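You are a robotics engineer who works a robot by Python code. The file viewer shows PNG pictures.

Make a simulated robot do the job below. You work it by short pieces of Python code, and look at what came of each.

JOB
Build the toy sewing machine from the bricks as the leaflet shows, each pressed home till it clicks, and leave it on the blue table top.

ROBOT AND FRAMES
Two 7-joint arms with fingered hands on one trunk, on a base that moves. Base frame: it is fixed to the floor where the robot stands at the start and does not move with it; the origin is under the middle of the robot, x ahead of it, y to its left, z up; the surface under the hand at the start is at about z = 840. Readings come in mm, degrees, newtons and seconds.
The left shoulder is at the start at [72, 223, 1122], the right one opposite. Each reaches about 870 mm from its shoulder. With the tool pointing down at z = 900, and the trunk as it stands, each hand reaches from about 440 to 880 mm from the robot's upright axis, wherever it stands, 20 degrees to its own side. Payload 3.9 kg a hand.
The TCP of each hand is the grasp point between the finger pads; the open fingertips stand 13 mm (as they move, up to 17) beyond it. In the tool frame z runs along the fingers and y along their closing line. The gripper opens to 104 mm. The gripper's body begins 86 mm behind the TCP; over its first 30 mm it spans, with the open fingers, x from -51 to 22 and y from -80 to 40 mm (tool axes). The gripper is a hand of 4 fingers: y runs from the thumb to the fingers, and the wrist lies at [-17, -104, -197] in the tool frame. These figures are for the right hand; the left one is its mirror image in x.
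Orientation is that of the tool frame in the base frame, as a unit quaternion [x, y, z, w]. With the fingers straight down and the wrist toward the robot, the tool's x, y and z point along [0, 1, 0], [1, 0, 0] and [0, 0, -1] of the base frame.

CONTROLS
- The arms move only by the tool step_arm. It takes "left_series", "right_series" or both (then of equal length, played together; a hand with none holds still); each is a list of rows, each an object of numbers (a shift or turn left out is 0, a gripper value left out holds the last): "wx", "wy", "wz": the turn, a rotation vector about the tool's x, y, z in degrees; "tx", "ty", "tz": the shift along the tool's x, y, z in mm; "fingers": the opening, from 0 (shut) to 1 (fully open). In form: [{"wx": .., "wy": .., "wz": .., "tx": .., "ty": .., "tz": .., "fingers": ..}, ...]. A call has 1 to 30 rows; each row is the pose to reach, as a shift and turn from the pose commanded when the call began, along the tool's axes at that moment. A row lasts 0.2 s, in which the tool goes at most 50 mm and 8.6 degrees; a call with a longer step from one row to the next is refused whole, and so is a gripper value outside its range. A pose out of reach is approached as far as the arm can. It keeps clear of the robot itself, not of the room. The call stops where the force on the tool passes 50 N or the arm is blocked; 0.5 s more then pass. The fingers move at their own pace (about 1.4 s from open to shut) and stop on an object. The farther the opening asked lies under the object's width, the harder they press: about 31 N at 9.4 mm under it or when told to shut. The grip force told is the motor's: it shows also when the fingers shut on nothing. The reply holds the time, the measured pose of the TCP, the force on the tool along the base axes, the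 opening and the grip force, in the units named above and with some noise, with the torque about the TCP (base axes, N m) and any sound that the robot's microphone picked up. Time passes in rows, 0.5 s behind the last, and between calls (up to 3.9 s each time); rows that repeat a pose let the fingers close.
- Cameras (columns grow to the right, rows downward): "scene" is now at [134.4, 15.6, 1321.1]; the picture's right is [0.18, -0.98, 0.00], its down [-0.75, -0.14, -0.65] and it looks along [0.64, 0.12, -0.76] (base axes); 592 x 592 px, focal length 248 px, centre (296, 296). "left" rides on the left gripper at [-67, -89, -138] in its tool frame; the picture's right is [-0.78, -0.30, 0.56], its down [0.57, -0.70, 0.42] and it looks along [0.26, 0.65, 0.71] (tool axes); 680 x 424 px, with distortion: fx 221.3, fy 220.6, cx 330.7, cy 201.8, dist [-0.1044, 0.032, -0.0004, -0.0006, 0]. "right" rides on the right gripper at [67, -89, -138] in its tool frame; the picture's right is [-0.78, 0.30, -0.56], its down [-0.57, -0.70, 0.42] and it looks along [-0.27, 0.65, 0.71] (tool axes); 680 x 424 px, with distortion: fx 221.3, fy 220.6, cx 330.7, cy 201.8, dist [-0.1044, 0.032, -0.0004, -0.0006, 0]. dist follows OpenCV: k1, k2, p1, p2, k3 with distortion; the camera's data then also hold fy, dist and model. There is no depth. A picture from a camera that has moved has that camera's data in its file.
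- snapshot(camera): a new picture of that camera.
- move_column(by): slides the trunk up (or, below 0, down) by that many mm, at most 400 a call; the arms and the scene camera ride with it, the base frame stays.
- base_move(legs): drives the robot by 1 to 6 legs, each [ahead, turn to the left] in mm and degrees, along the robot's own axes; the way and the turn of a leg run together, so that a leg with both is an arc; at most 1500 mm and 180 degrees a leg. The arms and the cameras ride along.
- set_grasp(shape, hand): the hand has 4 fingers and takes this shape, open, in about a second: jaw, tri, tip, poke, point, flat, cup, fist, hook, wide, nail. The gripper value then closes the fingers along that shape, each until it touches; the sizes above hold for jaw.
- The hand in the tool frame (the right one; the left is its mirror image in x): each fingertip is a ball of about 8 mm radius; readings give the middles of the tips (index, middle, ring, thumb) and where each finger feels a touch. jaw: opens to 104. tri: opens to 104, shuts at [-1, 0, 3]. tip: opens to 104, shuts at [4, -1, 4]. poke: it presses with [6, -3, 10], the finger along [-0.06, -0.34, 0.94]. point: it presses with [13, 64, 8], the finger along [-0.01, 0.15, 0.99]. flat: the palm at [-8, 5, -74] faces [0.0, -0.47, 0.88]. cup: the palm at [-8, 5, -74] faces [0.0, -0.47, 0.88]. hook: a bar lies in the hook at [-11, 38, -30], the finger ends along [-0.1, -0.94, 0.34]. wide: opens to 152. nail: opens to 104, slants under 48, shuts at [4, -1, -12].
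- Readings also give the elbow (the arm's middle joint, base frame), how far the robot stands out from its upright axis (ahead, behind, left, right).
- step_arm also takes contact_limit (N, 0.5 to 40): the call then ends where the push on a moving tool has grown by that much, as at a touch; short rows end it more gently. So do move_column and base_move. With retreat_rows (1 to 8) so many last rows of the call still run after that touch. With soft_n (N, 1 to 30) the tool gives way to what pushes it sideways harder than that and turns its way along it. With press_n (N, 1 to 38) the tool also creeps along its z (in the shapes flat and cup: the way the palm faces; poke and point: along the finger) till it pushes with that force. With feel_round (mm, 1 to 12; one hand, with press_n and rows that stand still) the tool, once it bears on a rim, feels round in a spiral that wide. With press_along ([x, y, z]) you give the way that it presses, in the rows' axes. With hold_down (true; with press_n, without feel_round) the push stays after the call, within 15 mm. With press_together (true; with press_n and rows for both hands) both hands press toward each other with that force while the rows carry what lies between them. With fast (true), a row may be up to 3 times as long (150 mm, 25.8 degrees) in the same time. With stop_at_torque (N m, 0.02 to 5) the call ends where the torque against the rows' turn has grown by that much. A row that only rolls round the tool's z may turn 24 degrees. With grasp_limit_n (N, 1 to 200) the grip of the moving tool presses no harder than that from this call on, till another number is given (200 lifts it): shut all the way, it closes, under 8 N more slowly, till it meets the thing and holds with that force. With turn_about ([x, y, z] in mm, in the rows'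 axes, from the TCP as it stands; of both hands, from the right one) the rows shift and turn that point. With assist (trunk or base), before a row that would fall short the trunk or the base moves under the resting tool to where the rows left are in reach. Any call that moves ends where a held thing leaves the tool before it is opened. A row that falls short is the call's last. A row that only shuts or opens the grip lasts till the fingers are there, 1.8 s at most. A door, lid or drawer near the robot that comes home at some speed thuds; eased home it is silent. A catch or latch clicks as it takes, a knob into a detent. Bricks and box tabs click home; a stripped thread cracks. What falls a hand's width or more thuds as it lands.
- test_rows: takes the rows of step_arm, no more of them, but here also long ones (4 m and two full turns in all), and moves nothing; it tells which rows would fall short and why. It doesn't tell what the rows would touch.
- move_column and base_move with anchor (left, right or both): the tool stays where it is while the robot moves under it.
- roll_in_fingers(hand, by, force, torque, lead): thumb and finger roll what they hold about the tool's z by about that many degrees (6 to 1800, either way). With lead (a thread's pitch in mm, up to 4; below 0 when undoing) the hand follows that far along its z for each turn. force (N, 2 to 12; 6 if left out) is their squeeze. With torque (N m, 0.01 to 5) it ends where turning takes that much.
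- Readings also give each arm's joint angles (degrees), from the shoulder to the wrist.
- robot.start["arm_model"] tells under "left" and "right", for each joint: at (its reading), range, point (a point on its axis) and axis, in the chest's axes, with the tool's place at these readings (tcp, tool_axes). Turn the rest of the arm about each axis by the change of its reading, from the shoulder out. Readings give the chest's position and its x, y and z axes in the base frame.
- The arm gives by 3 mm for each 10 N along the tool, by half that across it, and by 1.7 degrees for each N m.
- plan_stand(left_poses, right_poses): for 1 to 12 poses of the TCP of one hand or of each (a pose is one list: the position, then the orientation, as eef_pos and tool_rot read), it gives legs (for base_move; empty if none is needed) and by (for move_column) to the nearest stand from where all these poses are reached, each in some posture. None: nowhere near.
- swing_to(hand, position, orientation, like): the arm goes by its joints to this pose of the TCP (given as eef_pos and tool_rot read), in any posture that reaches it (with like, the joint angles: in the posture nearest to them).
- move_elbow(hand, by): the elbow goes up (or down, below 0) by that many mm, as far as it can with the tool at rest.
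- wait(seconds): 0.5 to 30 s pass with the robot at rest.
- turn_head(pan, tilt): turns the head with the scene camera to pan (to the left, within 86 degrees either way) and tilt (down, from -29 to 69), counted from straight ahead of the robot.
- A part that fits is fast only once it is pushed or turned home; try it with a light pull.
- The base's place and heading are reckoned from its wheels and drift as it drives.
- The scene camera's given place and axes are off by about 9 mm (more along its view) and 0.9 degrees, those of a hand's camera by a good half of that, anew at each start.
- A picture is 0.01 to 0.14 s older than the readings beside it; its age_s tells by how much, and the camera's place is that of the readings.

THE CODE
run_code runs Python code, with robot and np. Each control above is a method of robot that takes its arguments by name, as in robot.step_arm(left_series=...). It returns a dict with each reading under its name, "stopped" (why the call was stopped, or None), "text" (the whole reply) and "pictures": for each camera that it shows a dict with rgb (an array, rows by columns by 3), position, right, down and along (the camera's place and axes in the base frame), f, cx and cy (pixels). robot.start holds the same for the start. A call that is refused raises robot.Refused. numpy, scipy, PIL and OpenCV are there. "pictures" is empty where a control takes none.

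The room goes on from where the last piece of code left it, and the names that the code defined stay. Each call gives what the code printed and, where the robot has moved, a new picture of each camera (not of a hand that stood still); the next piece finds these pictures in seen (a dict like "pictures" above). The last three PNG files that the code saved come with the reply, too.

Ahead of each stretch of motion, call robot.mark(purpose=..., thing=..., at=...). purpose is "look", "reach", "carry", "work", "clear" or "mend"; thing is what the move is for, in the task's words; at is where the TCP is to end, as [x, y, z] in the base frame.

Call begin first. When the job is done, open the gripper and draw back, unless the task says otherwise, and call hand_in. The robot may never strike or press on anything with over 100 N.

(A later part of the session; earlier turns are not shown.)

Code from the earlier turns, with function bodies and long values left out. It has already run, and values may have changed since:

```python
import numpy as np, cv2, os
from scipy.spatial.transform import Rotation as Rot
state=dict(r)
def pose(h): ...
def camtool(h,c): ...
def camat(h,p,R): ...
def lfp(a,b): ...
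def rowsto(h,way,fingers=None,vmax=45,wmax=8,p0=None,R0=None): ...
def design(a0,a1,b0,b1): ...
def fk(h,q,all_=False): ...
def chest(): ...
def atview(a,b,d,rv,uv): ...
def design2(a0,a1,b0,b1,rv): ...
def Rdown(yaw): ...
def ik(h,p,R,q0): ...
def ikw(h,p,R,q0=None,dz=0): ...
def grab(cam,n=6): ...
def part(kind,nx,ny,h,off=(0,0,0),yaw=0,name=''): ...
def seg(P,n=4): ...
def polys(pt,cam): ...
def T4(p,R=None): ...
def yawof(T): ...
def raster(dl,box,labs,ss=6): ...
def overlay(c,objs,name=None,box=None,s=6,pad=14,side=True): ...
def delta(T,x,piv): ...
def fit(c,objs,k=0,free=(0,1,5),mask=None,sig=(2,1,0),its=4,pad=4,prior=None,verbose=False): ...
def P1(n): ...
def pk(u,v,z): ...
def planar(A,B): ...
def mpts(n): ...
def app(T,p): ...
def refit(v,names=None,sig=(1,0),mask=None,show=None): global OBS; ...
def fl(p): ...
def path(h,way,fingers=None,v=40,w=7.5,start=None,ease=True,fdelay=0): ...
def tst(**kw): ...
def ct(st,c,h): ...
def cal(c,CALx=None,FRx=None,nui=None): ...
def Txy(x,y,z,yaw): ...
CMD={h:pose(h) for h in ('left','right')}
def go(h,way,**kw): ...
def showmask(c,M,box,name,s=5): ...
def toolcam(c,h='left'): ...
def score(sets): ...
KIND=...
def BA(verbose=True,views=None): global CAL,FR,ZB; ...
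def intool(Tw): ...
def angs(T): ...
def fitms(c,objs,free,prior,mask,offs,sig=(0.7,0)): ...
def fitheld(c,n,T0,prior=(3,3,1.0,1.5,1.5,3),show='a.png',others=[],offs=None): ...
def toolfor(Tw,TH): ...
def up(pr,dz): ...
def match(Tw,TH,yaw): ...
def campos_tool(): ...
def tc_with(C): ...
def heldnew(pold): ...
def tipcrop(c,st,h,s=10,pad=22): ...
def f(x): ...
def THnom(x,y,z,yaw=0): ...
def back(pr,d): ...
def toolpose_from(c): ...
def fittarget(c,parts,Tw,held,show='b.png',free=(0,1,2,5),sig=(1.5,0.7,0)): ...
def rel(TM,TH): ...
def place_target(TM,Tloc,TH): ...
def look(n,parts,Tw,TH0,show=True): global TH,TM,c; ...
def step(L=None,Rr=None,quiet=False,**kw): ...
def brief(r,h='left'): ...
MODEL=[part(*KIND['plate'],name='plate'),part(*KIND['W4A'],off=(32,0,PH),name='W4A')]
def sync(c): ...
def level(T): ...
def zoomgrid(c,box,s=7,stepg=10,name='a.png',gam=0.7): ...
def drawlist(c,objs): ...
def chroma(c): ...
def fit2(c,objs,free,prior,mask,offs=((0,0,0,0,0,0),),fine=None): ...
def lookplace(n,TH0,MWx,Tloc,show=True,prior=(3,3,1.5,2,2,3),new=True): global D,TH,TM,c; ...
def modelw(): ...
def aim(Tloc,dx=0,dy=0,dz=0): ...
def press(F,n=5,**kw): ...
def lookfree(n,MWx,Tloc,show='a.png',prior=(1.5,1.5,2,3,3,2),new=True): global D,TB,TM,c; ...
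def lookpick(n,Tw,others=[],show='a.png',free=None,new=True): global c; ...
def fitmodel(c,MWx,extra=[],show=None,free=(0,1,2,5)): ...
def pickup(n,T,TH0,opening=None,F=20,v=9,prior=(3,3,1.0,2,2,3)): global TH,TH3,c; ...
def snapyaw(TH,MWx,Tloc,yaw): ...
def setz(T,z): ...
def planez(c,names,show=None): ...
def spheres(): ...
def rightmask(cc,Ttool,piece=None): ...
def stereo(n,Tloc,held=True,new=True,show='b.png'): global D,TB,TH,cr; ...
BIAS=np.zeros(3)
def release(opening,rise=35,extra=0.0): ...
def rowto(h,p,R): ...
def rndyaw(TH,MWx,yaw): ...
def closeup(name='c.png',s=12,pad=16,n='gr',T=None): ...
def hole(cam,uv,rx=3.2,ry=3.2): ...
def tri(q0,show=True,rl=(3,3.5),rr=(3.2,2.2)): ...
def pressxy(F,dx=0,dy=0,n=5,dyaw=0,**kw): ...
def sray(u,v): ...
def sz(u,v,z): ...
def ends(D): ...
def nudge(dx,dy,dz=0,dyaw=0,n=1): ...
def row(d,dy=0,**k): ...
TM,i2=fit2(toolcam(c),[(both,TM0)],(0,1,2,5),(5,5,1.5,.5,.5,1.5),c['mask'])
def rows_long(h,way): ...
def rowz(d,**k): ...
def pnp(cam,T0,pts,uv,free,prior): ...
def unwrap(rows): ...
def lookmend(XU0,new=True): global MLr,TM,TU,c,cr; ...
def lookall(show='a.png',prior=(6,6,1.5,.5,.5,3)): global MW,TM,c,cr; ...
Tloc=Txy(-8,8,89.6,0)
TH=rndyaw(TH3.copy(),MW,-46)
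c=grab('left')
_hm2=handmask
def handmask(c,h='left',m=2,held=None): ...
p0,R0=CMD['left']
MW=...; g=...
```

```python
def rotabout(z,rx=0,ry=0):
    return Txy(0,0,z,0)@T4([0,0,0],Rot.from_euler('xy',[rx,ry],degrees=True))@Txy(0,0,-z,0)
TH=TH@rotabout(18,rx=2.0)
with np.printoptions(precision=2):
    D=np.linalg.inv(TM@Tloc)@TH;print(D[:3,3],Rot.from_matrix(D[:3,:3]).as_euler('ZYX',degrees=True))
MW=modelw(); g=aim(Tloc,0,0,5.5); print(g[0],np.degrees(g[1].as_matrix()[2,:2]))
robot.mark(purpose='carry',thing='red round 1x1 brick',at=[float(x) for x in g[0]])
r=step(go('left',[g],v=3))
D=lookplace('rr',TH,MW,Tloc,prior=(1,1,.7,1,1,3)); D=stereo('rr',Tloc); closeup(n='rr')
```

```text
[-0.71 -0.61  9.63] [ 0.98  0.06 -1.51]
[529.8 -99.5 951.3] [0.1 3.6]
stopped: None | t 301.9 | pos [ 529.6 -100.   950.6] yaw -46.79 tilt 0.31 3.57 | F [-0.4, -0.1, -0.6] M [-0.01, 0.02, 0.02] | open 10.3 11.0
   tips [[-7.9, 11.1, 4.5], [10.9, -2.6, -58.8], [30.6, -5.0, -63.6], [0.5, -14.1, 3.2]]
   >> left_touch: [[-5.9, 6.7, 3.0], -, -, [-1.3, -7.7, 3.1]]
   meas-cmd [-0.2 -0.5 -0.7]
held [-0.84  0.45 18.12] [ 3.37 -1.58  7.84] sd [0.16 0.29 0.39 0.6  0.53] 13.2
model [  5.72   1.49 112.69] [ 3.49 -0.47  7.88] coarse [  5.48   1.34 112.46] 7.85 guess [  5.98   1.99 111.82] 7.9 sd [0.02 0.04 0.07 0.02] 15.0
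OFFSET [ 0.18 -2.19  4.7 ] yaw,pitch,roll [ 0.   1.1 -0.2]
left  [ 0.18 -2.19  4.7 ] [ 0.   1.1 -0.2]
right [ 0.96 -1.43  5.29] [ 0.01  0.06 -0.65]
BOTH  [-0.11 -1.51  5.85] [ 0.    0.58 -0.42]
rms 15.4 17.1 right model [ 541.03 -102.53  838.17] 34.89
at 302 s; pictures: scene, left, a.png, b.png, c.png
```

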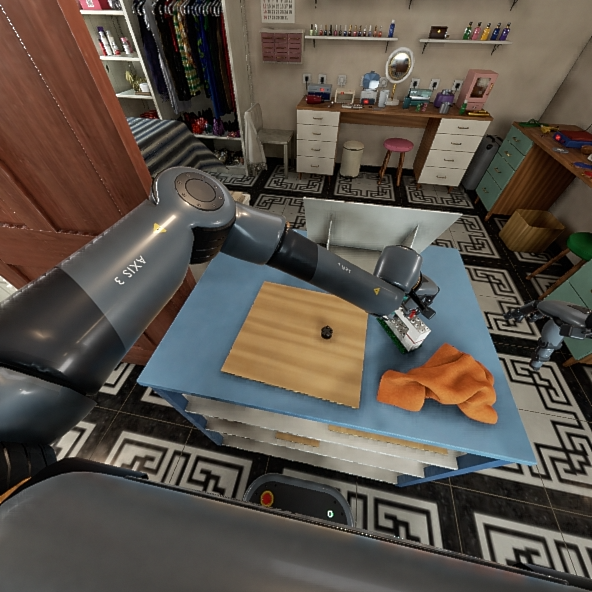

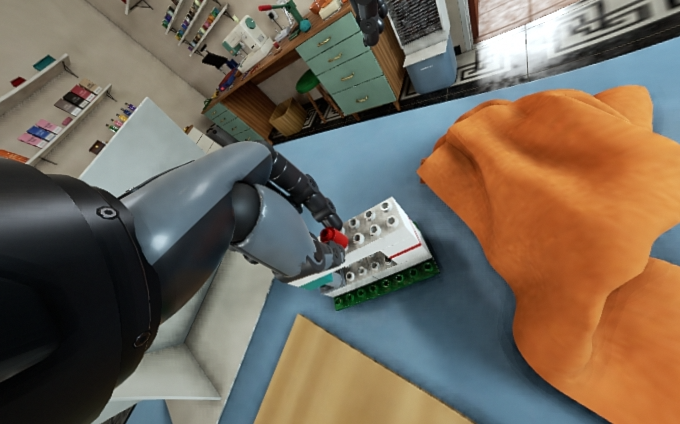

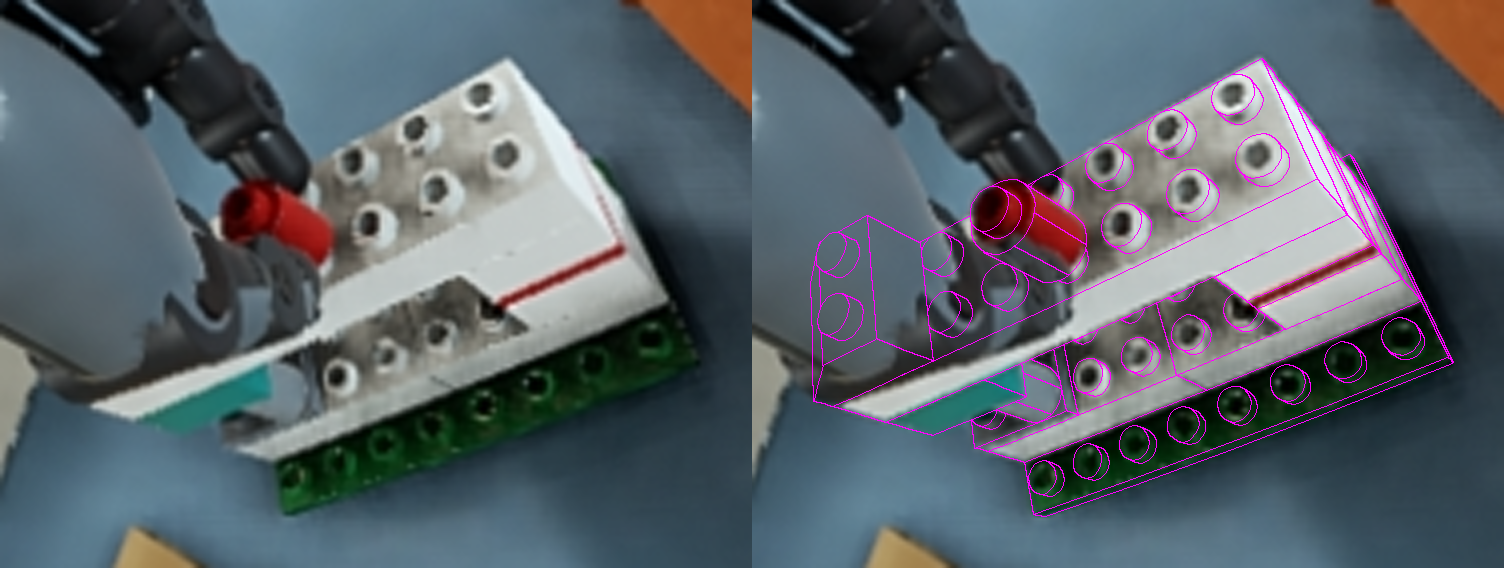

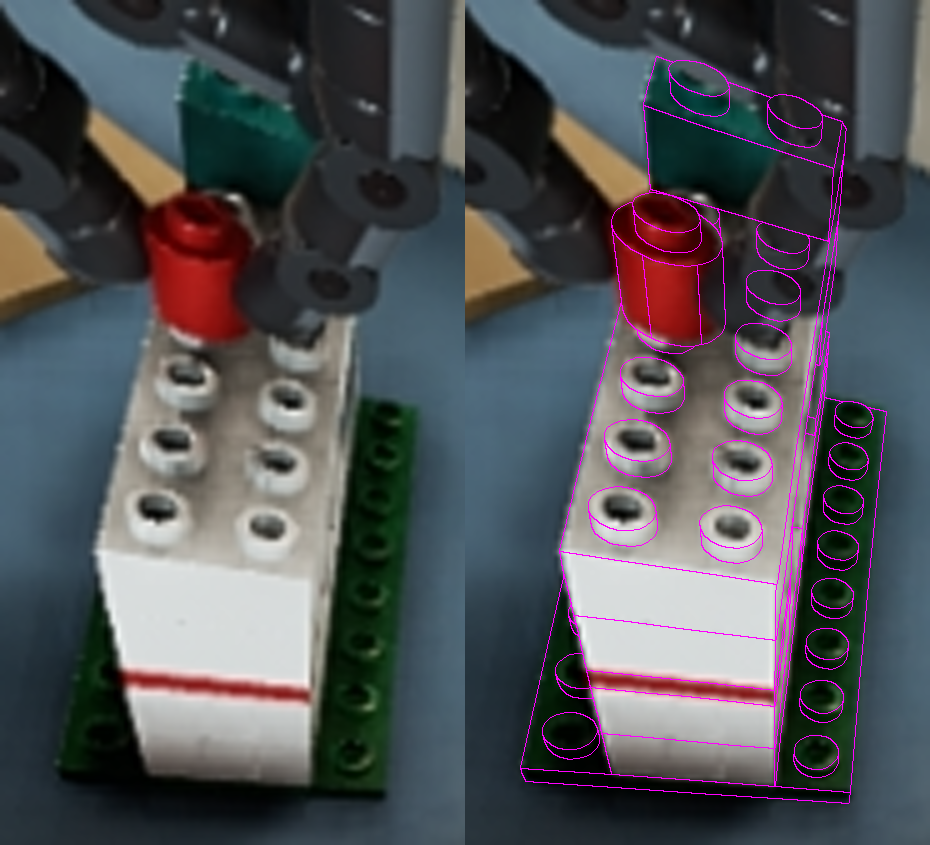

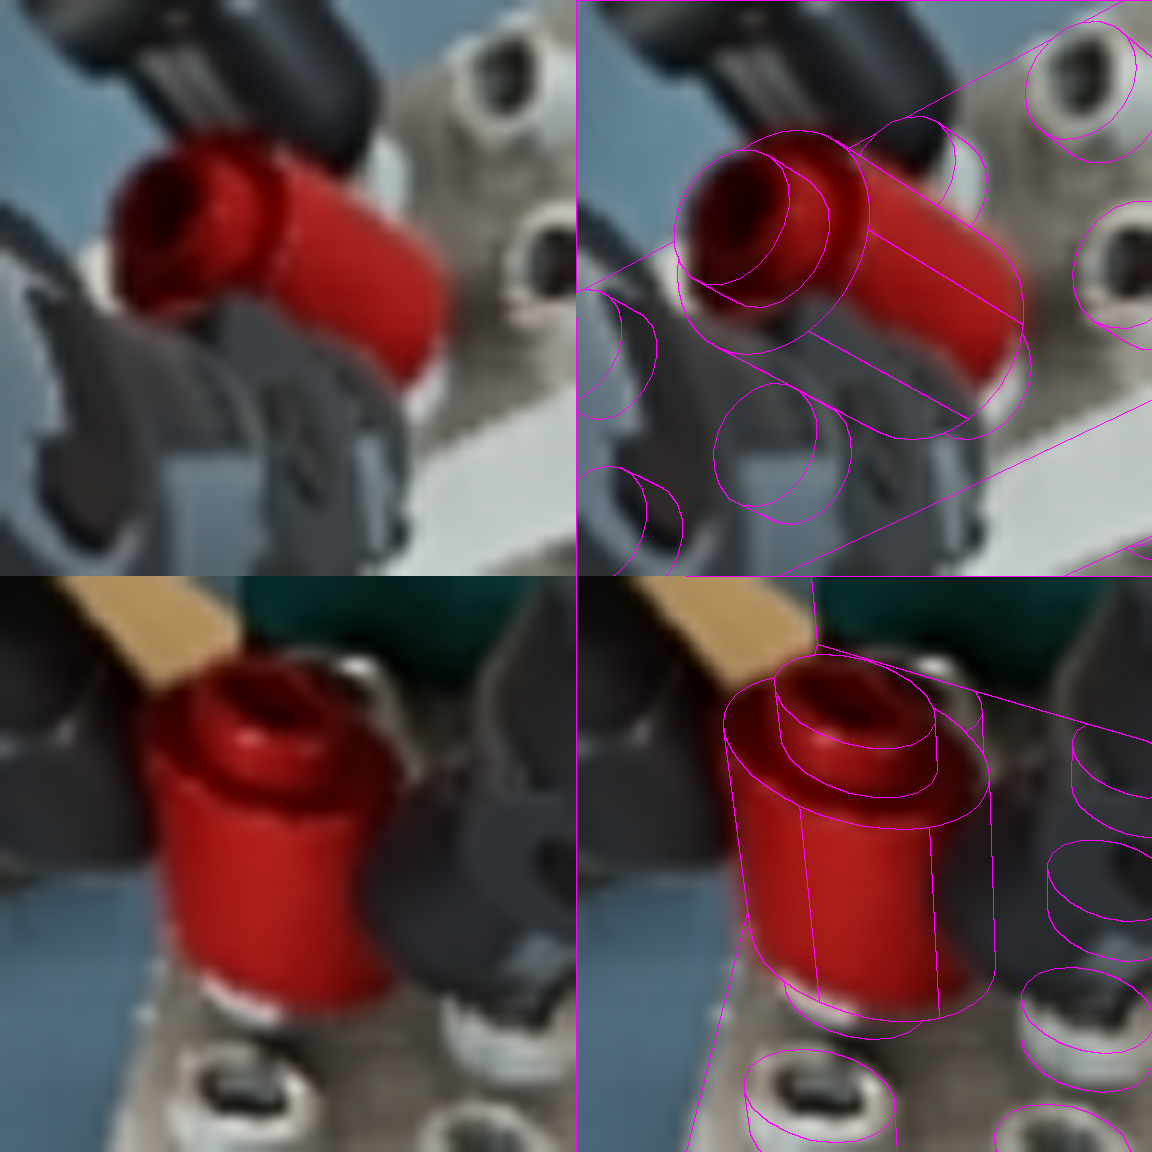

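```python
MW=modelw(); MW[2,3]=838
robot.mark(purpose='work',thing='red round 1x1 brick',at=[529.6,-99.0,946.0])
r=nudge(0.3,1.0,-0.6)
r=pressxy(3.5,0,0,4)
D=lookplace('rr',TH,MW,Tloc,prior=(1,1,.7,1,1,3)); D=stereo('rr',Tloc); closeup(n='rr')
```

```text
stopped: None | t 302.4 | pos [528.9 -98.1 950.7] yaw -46.79 tilt 0.20 3.53 | F [0.0, -0.5, 0.5] M [0.0, 0.01, -0.01] | open 10.3 10.8
   tips [[-7.9, 11.1, 4.5], [10.9, -2.6, -58.8], [30.6, -5.0, -63.6], [0.5, -14.1, 3.2]]
   >> left_touch: [[-6.2, 7.0, 4.4], -, -, [-0.1, -7.8, 3.0]]
   meas-cmd [-1.1  1.2  0.7]
stopped: None | t 303.5 | pos [530.7 -98.  946.9] yaw -46.79 tilt 0.20 3.53 | F [0.0, 0.5, 5.3] M [0.01, 0.01, 0.0] | open 10.2 11.0
   tips [[-7.9, 11.1, 4.5], [10.9, -2.6, -58.8], [29.2, -4.0, -63.3], [0.2, -14.1, 3.3]]
   >> left_mean force: [0.15, 0.38, 1.29]
   >> left_touch: [[-5.7, 5.5, 4.0], -, -, [-0.5, -9.0, 2.7]]
   meas-cmd [0.7 1.3 2.9]
held [-1.14  0.22 17.19] [ 2.47 -0.95  7.86] sd [0.17 0.29 0.42 0.69 0.52] 12.8
model [  4.73   2.47 109.16] [ 3.56 -0.49  7.79] coarse [  4.55   2.59 109.38] 7.84 guess [  3.64   2.56 110.1 ] 7.92 sd [0.02 0.03 0.07 0.02] 14.4
OFFSET [ 0.72 -0.93  2.02] yaw,pitch,roll [-0.09  0.39 -1.12]
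left  [ 0.72 -0.93  2.02] [-0.09  0.39 -1.12]
right [3.01 0.13 0.46] [-0.09  0.12 -1.58]
BOTH  [ 0.46 -0.37  2.68] [-0.09  0.25 -1.35]
rms 16.0 12.3 right model [ 540.85 -102.13  837.91] 34.97
at 303 s; pictures: scene, left, a.png, b.png, c.png
```

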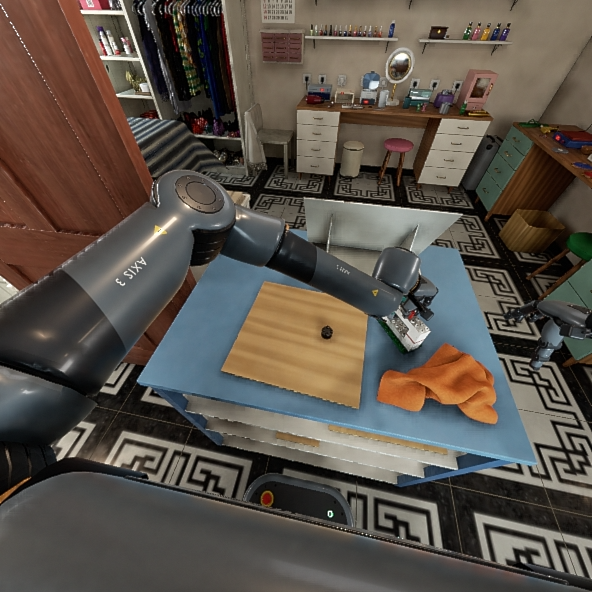

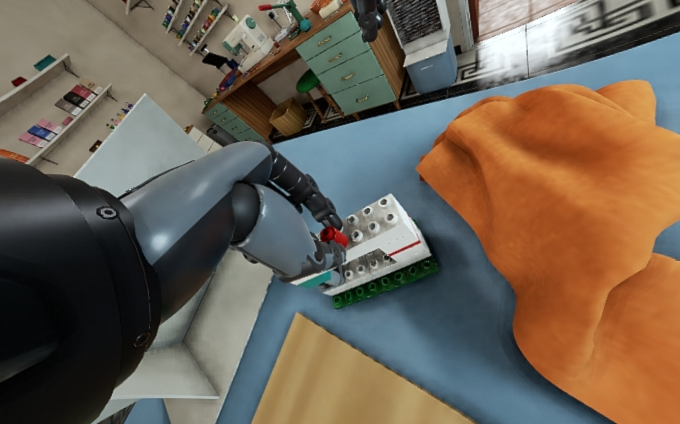

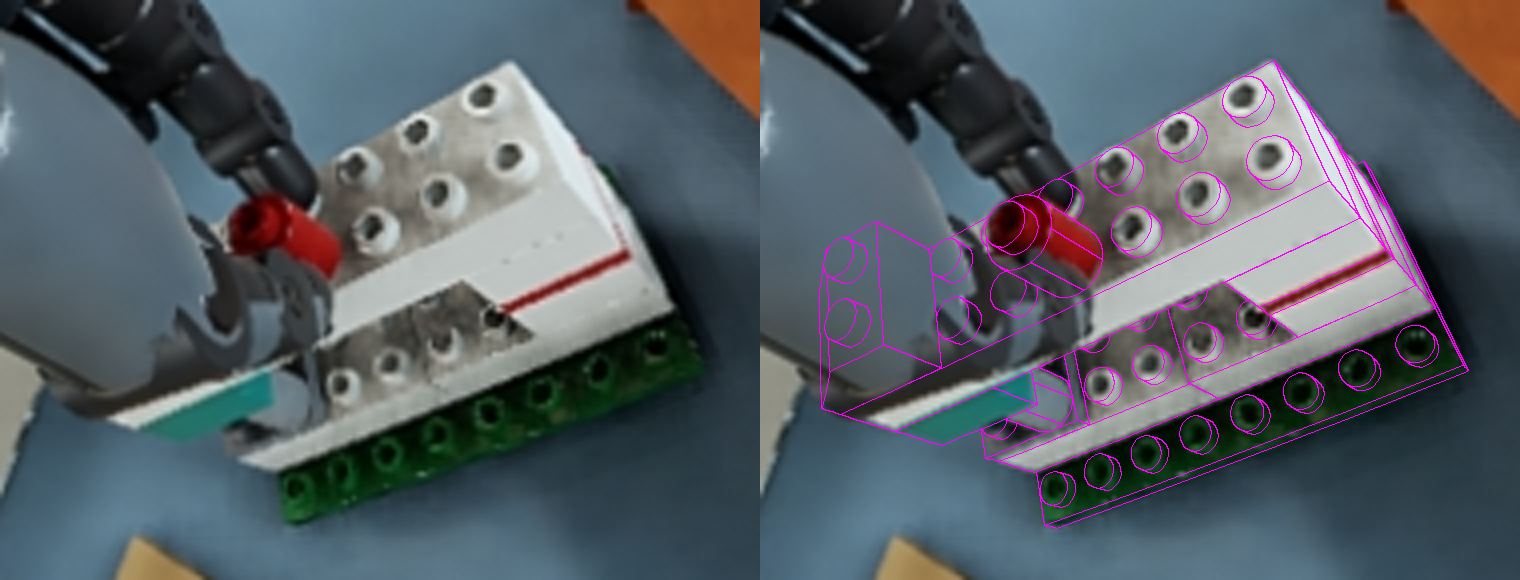

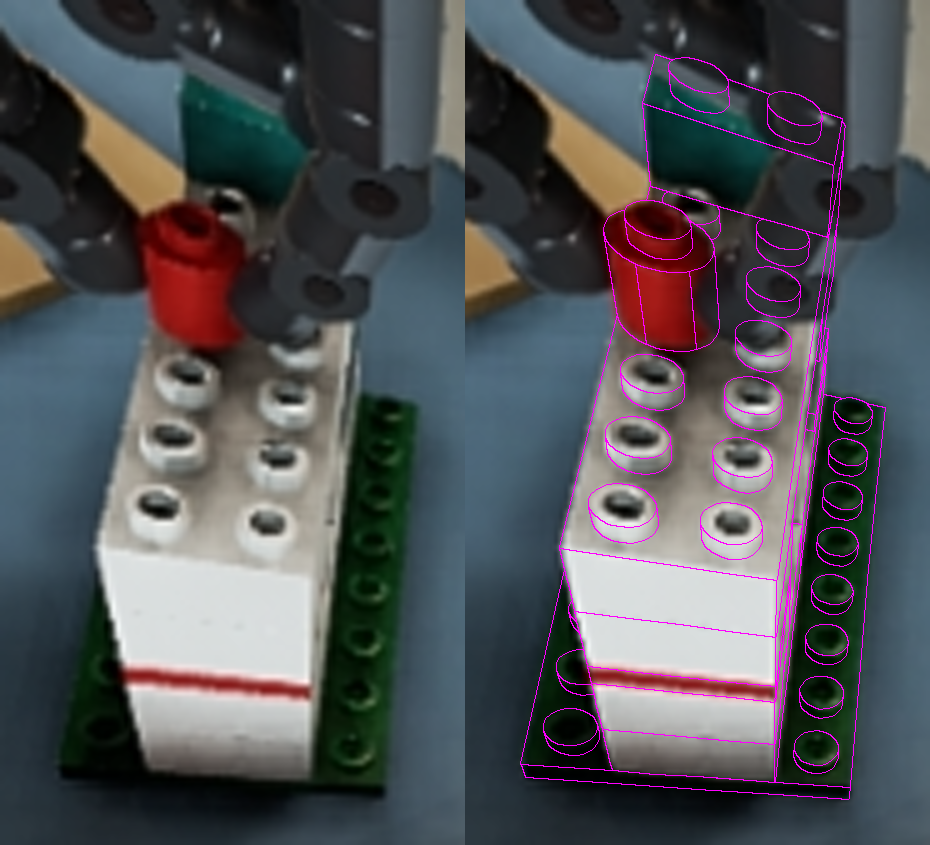

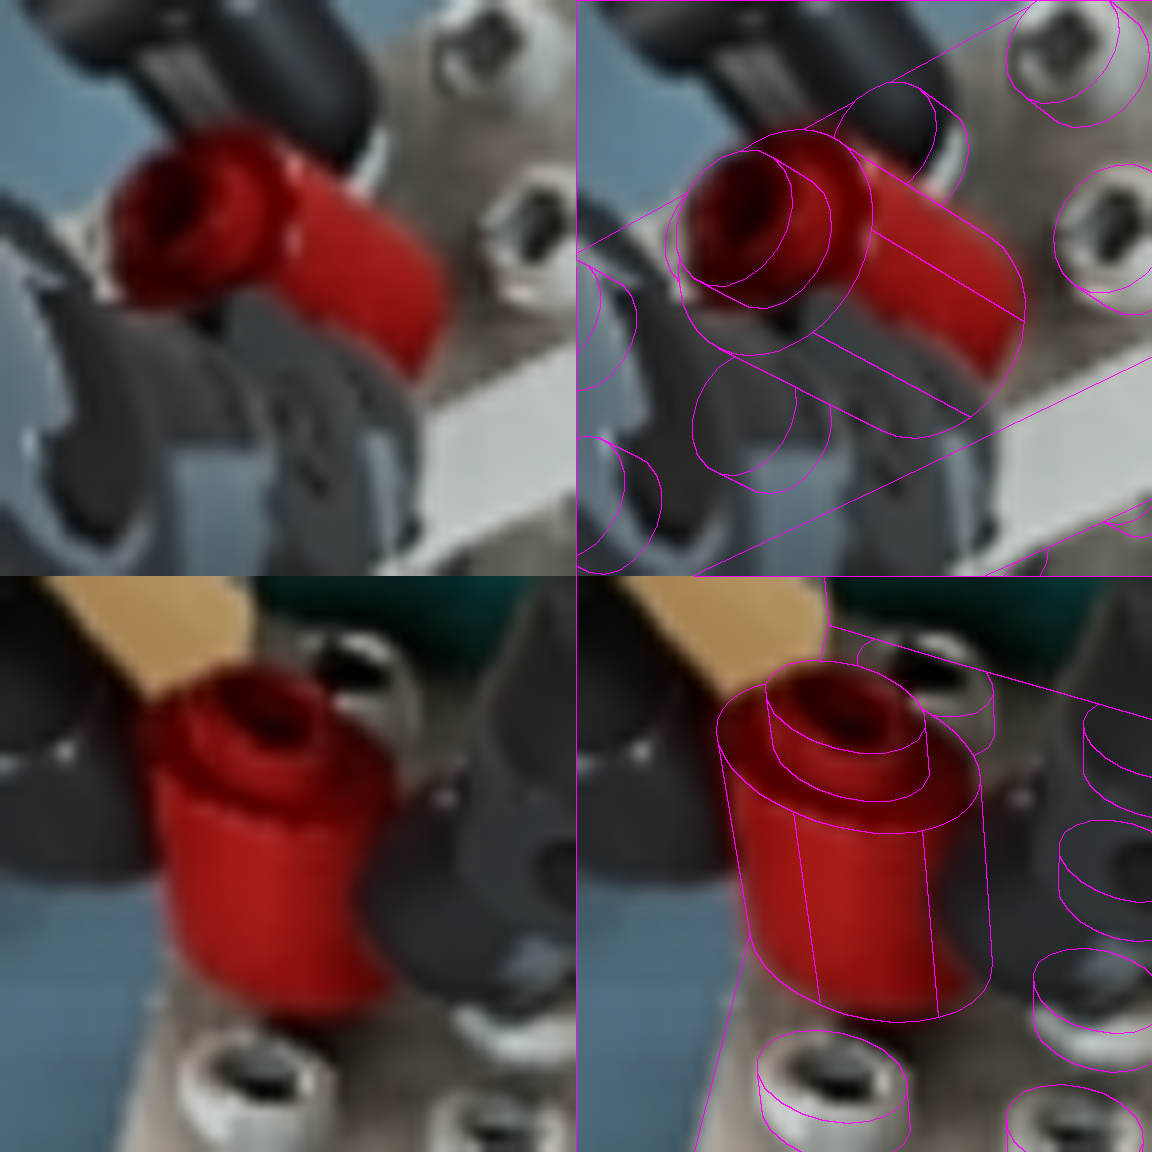

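```python
r=pressxy(15,0,0.2,6,grasp_limit_n=20)
MW=level(T4(*pose('left'))@TM); MW[2,3]=838.0
D=lookplace('rr',TH,MW,Tloc,prior=(1,1,1.5,1,1,3)); D=stereo('rr',Tloc); closeup(n='rr')
```

```text
stopped: None | t 304.8 | pos [529.2 -98.9 945. ] yaw -46.78 tilt 0.01 4.32 | F [0.4, 1.8, 14.9] M [-0.11, -0.02, -0.01] | open 9.8 20.0
   tips [[-8.5, 9.8, 3.7], [11.2, -1.5, -57.1], [29.2, -4.0, -63.3], [1.4, -13.5, 2.1]]
   >> left_mean force: [0.16, 0.55, 12.28]
   >> left_touch: [[-6.2, 7.5, 6.7], -, -, [-0.5, -7.5, 3.2]]
   meas-cmd [-0.7  0.2  8. ]
held [-0.07  1.48 18.12] [ 1.75 -2.23  7.89] sd [0.18 0.3  0.34 0.71 0.49] 14.2
model [  5.57   1.46 106.87] [ 4.27 -0.33  7.83] coarse [  5.32   1.45 106.77] 7.89 guess [  4.47   1.97 107.83] 7.78 sd [0.02 0.03 0.06 0.02] 14.8
OFFSET [ 1.45 -2.23 -1.1 ] yaw,pitch,roll [-0.18  1.71 -2.65]
left  [ 1.45 -2.23 -1.1 ] [-0.18  1.71 -2.65]
right [-0.24 -0.95  0.16] [-0.21  3.39 -2.83]
BOTH  [ 0.22 -1.07  0.19] [-0.19  2.55 -2.74]
rms 15.3 15.4 right model [ 540.98 -100.73  838.02] 35.05
at 305 s; pictures: scene, a.png, b.png, c.png
```

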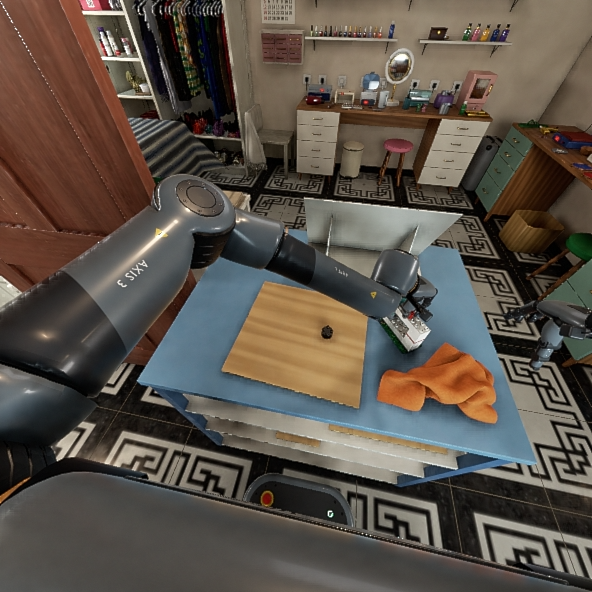

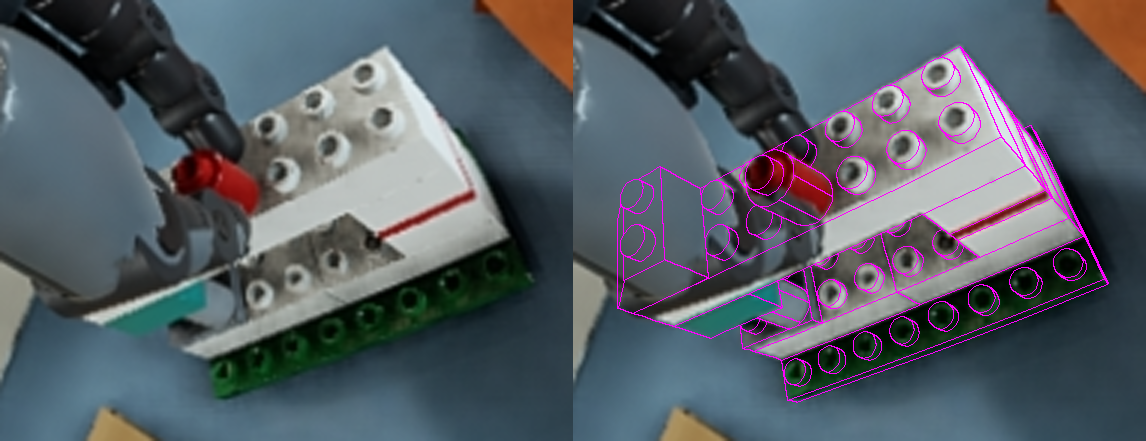

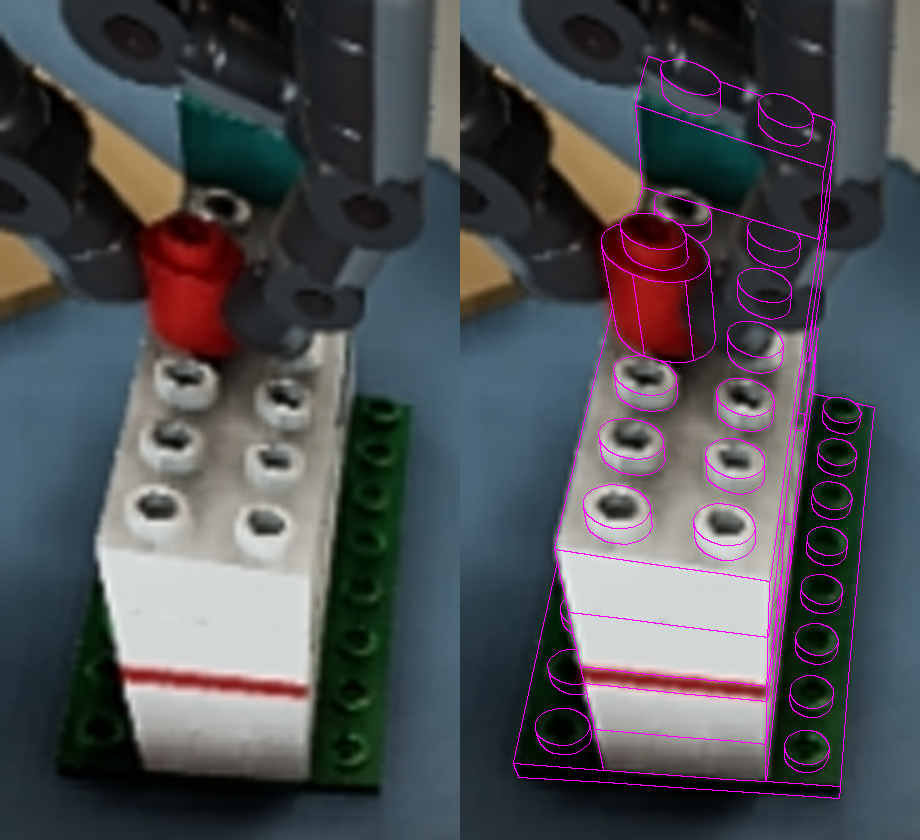

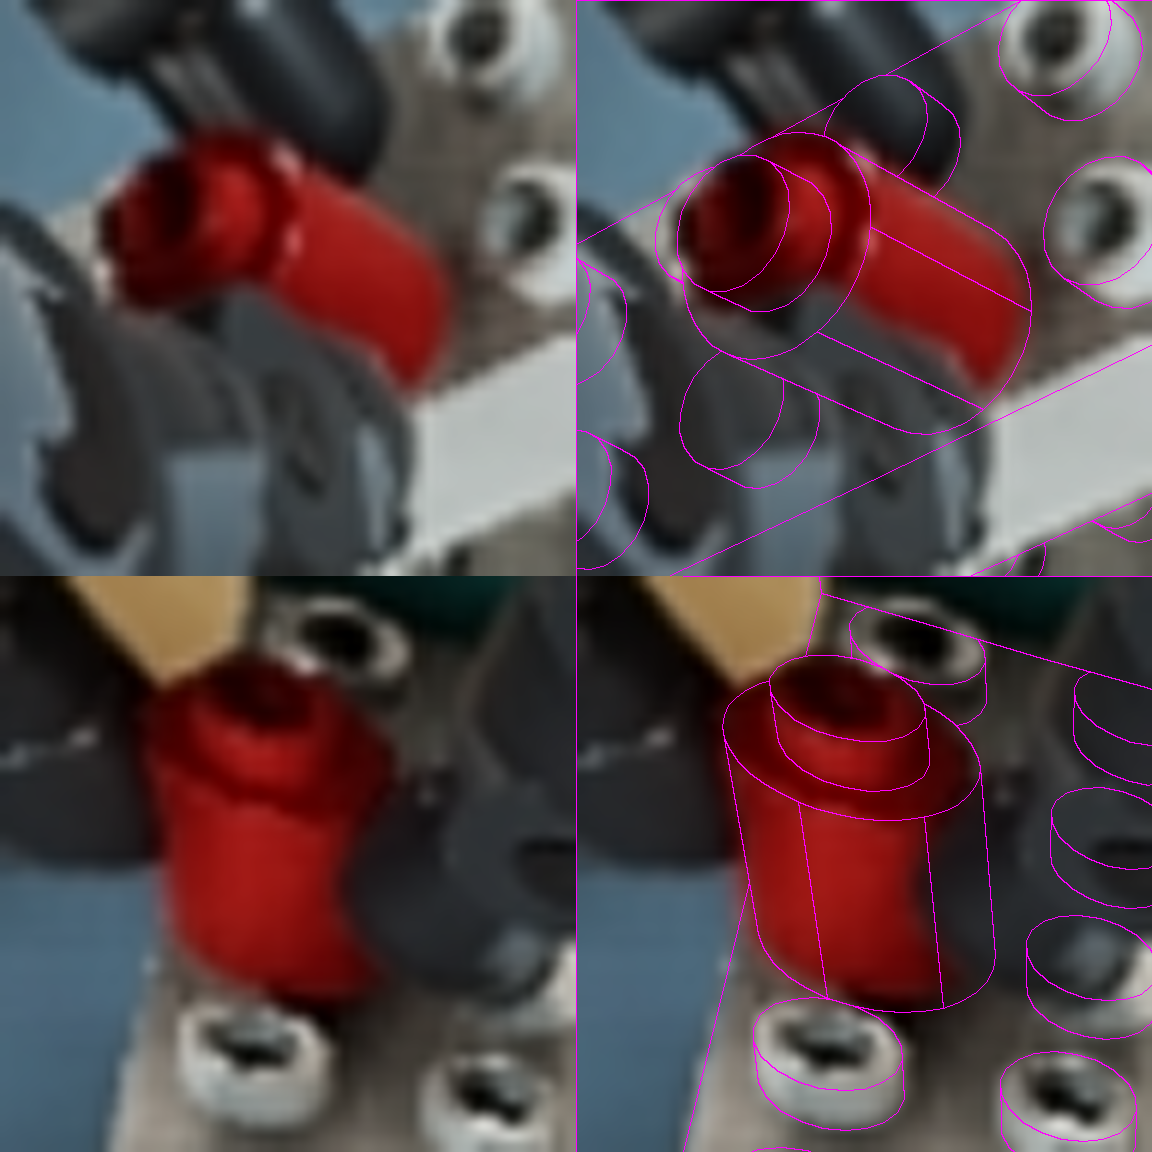

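```python
robot.mark(purpose='work',thing='red round 1x1 brick',at=[529.5,-98.7,948.0])
r=pressxy(3,0,0,3,grasp_limit_n=9)
dz=max(0,pose('left')[0][2]-CMD['left'][0][2])
rows=[rowz(dz),rowz(dz+0.3,fingers=21/104),rowz(dz+0.3,fingers=21/104),rowz(dz+2.0,fingers=21/104)]
r=step(rows)
MW=level(T4(*pose('left'))@TM); MW[2,3]=838.0
c=grab('left'); c['mask']=handmask(c); sync(c)
TM,i=fit2(toolcam(c),[(MODEL,np.linalg.inv(T4(*CMD['left']))@MW),(P1('rr'),np.linalg.inv(T4(*CMD['left']))@MW@Tloc)],(0,1,2,5),(5,5,2.5,.5,.5,1.5),c['mask'])
TB=TM@Tloc@Txy(0,0,0.5,0)
TB,info=fit(toolcam(c),[(P1('rr'),TB),(MODEL,TM)],free=(2,3,4),mask=c['mask'],sig=(0,),prior=(1,1,1,1,1,1),its=6)
print(TM[:3,3],TB[:3,3],angs(TB))
D=stereo('rr',Tloc,held=False); closeup(n='rr',T=TB)
```

```text
stopped: None | t 305.9 | pos [529.4 -98.8 945.3] yaw -46.78 tilt 0.12 3.74 | F [0.2, 0.6, 4.9] M [-0.03, -0.03, -0.02] | open 10.6 8.9
   tips [[-7.7, 11.8, 4.0], [10.7, -2.6, -58.1], [29.2, -4.0, -63.3], [-0.4, -14.1, 3.2]]
   >> left_mean force: [0.19, 0.12, 6.51]
   >> left_touch: [[-6.6, 8.7, 5.5], -, -, [-0.3, -8.7, 3.3]]
   meas-cmd [-0.5  0.3  2.6]
stopped: None | t 308.0 | pos [528.9 -97.8 948.5] yaw -46.68 tilt 0.09 3.49 | F [1.0, -0.1, 0.2] M [-0.03, 0.01, 0.03] | open 20.6 0.0
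   tips [[-8.1, 17.2, 4.1], [11.2, -4.3, -48.1], [29.9, -7.1, -55.8], [0.8, -19.8, 3.1]]
   meas-cmd [-1.   1.3  1.2]
[  5.2   2.7 110.2] [-1.4 -0.7 19.7] [3.2 0.1 7.1]
left  [ 0.08 -0.04  0.55] [ 0.03 -0.49 -0.23]
right [-0.47 -0.82  1.04] [ 0.02  0.03 -1.8 ]
BOTH  [ 0.13 -0.44  0.45] [ 0.02 -0.23 -1.01]
rms 16.5 13.8 right model [ 540.08 -100.71  837.81] 35.65
at 308 s; pictures: scene, left, b.png, c.png
```

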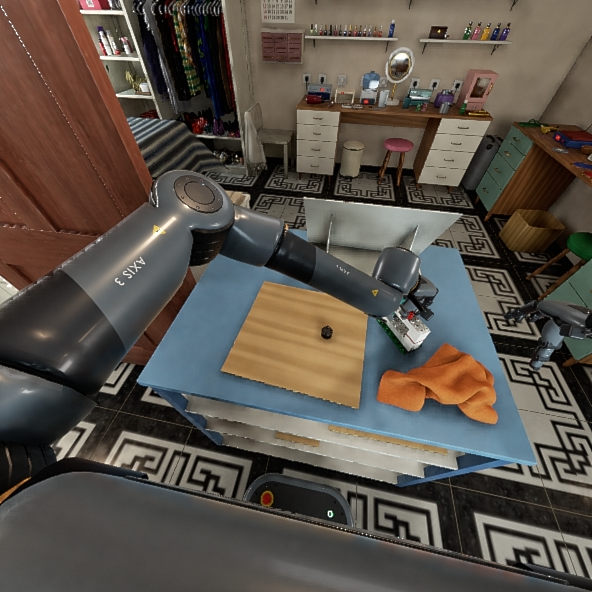

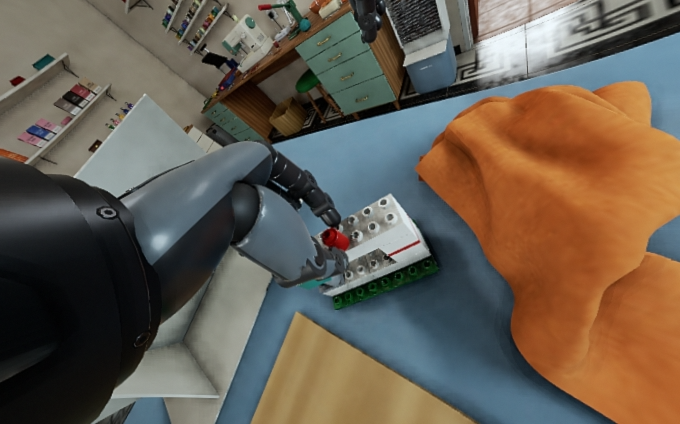

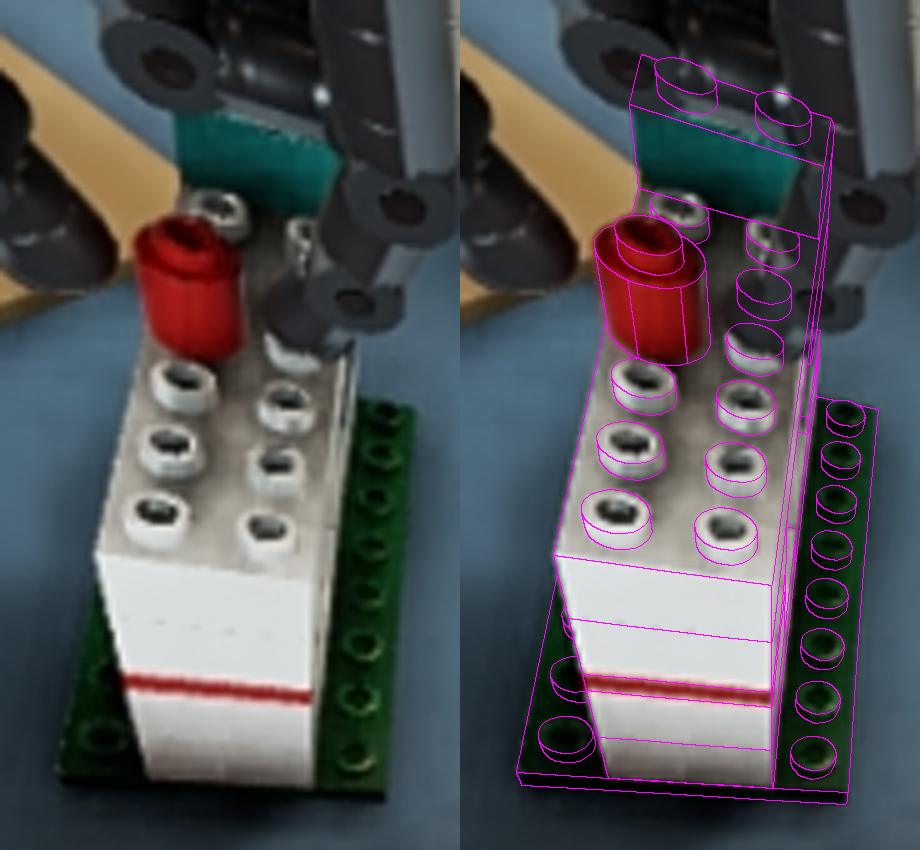

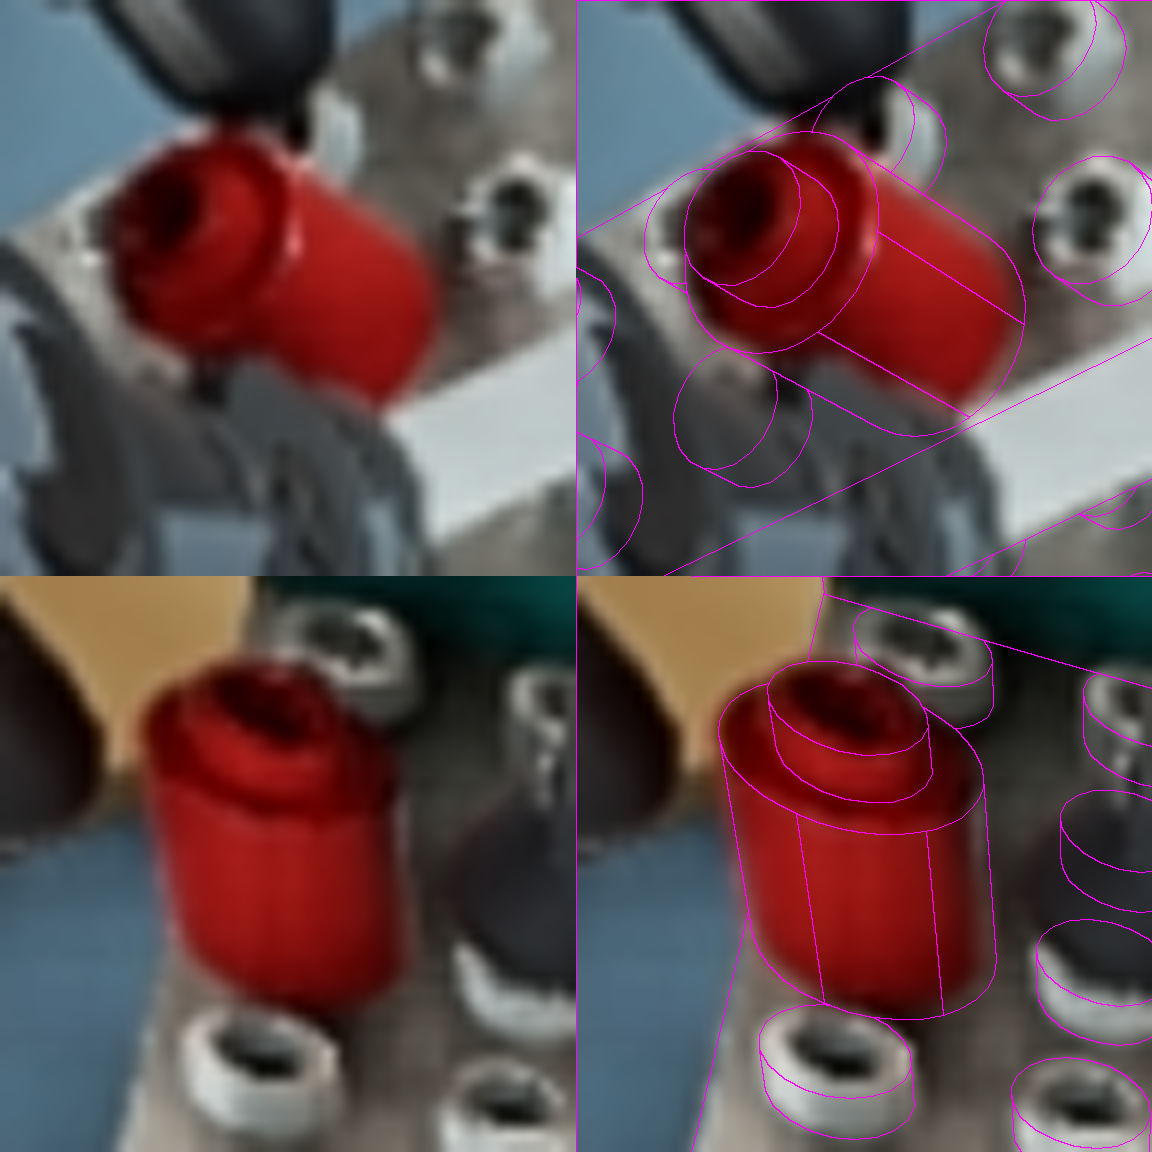

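```python
w=dict(tx=-0.4,ty=-0.6,tz=0.6)
r=step([w,dict(w,fingers=0.0)],grasp_limit_n=17)
if 'click' not in r['text']:
    r=pressxy(13,0,0,5)
MW=level(T4(*pose('left'))@TM); MW[2,3]=838.0
TH=TB.copy()
D=lookplace('rr',TH,MW,Tloc,prior=(1,1,1.5,1,1,3)); D=stereo('rr',Tloc); closeup(n='rr')
```

```text
stopped: None | t 309.5 | pos [528.7 -97.9 945.6] yaw -46.68 tilt 0.09 3.49 | F [0.8, 0.6, 0.1] M [0.0, 0.02, 0.01] | open 9.7 16.3
   tips [[-8.1, 9.6, 3.8], [11.0, -2.8, -51.0], [29.9, -6.4, -60.3], [4.5, -12.6, 1.5]]
   >> left_touch: [[-5.4, 5.8, 2.8], -, -, [1.7, -7.7, 2.2]]
   meas-cmd [ 0.6  0.6 -2. ]
stopped: None | t 310.7 | pos [529.4 -97.4 945.5] yaw -46.53 tilt 0.11 4.36 | F [0.2, 0.9, 13.0] M [-0.13, -0.02, -0.02] | open 9.3 16.8
   tips [[-8.1, 9.6, 3.8], [10.6, -2.1, -57.5], [30.6, -5.2, -64.3], [2.5, -13.1, 1.9]]
   >> left_mean force: [0.76, 0.53, 10.13]
   >> left_touch: [[-6.5, 7.7, 6.2], -, -, [1.7, -8.5, 2.2]]
   meas-cmd [1.3 1.1 7. ]
held [-2.23  0.37 20.32] [ 1.99 -0.03  7.13] sd [0.3  0.48 0.69 0.83 0.7 ] 24.9
model [  6.54   3.47 106.8 ] [ 4.33  0.16 21.6 ] coarse [  6.41   3.23 107.76] 21.05 guess [  5.57   1.56 107.7 ] 7.05 sd [0.02 0.04 0.07 0.03] 16.1
OFFSET [-2.28 -1.92 -3.44] yaw,pitch,roll [14.46  0.59 -2.31]
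left  [-2.28 -1.92 -3.44] [14.46  0.59 -2.31]
right [-1.34 -4.75 -3.51] [14.45 -0.68 -3.49]
BOTH  [-0.2  -3.63 -5.45] [14.45 -0.05 -2.9 ]
rms 18.2 20.6 right model [ 543.21 -100.69  832.99] 21.29
at 311 s; pictures: scene, left, a.png, b.png, c.png
```

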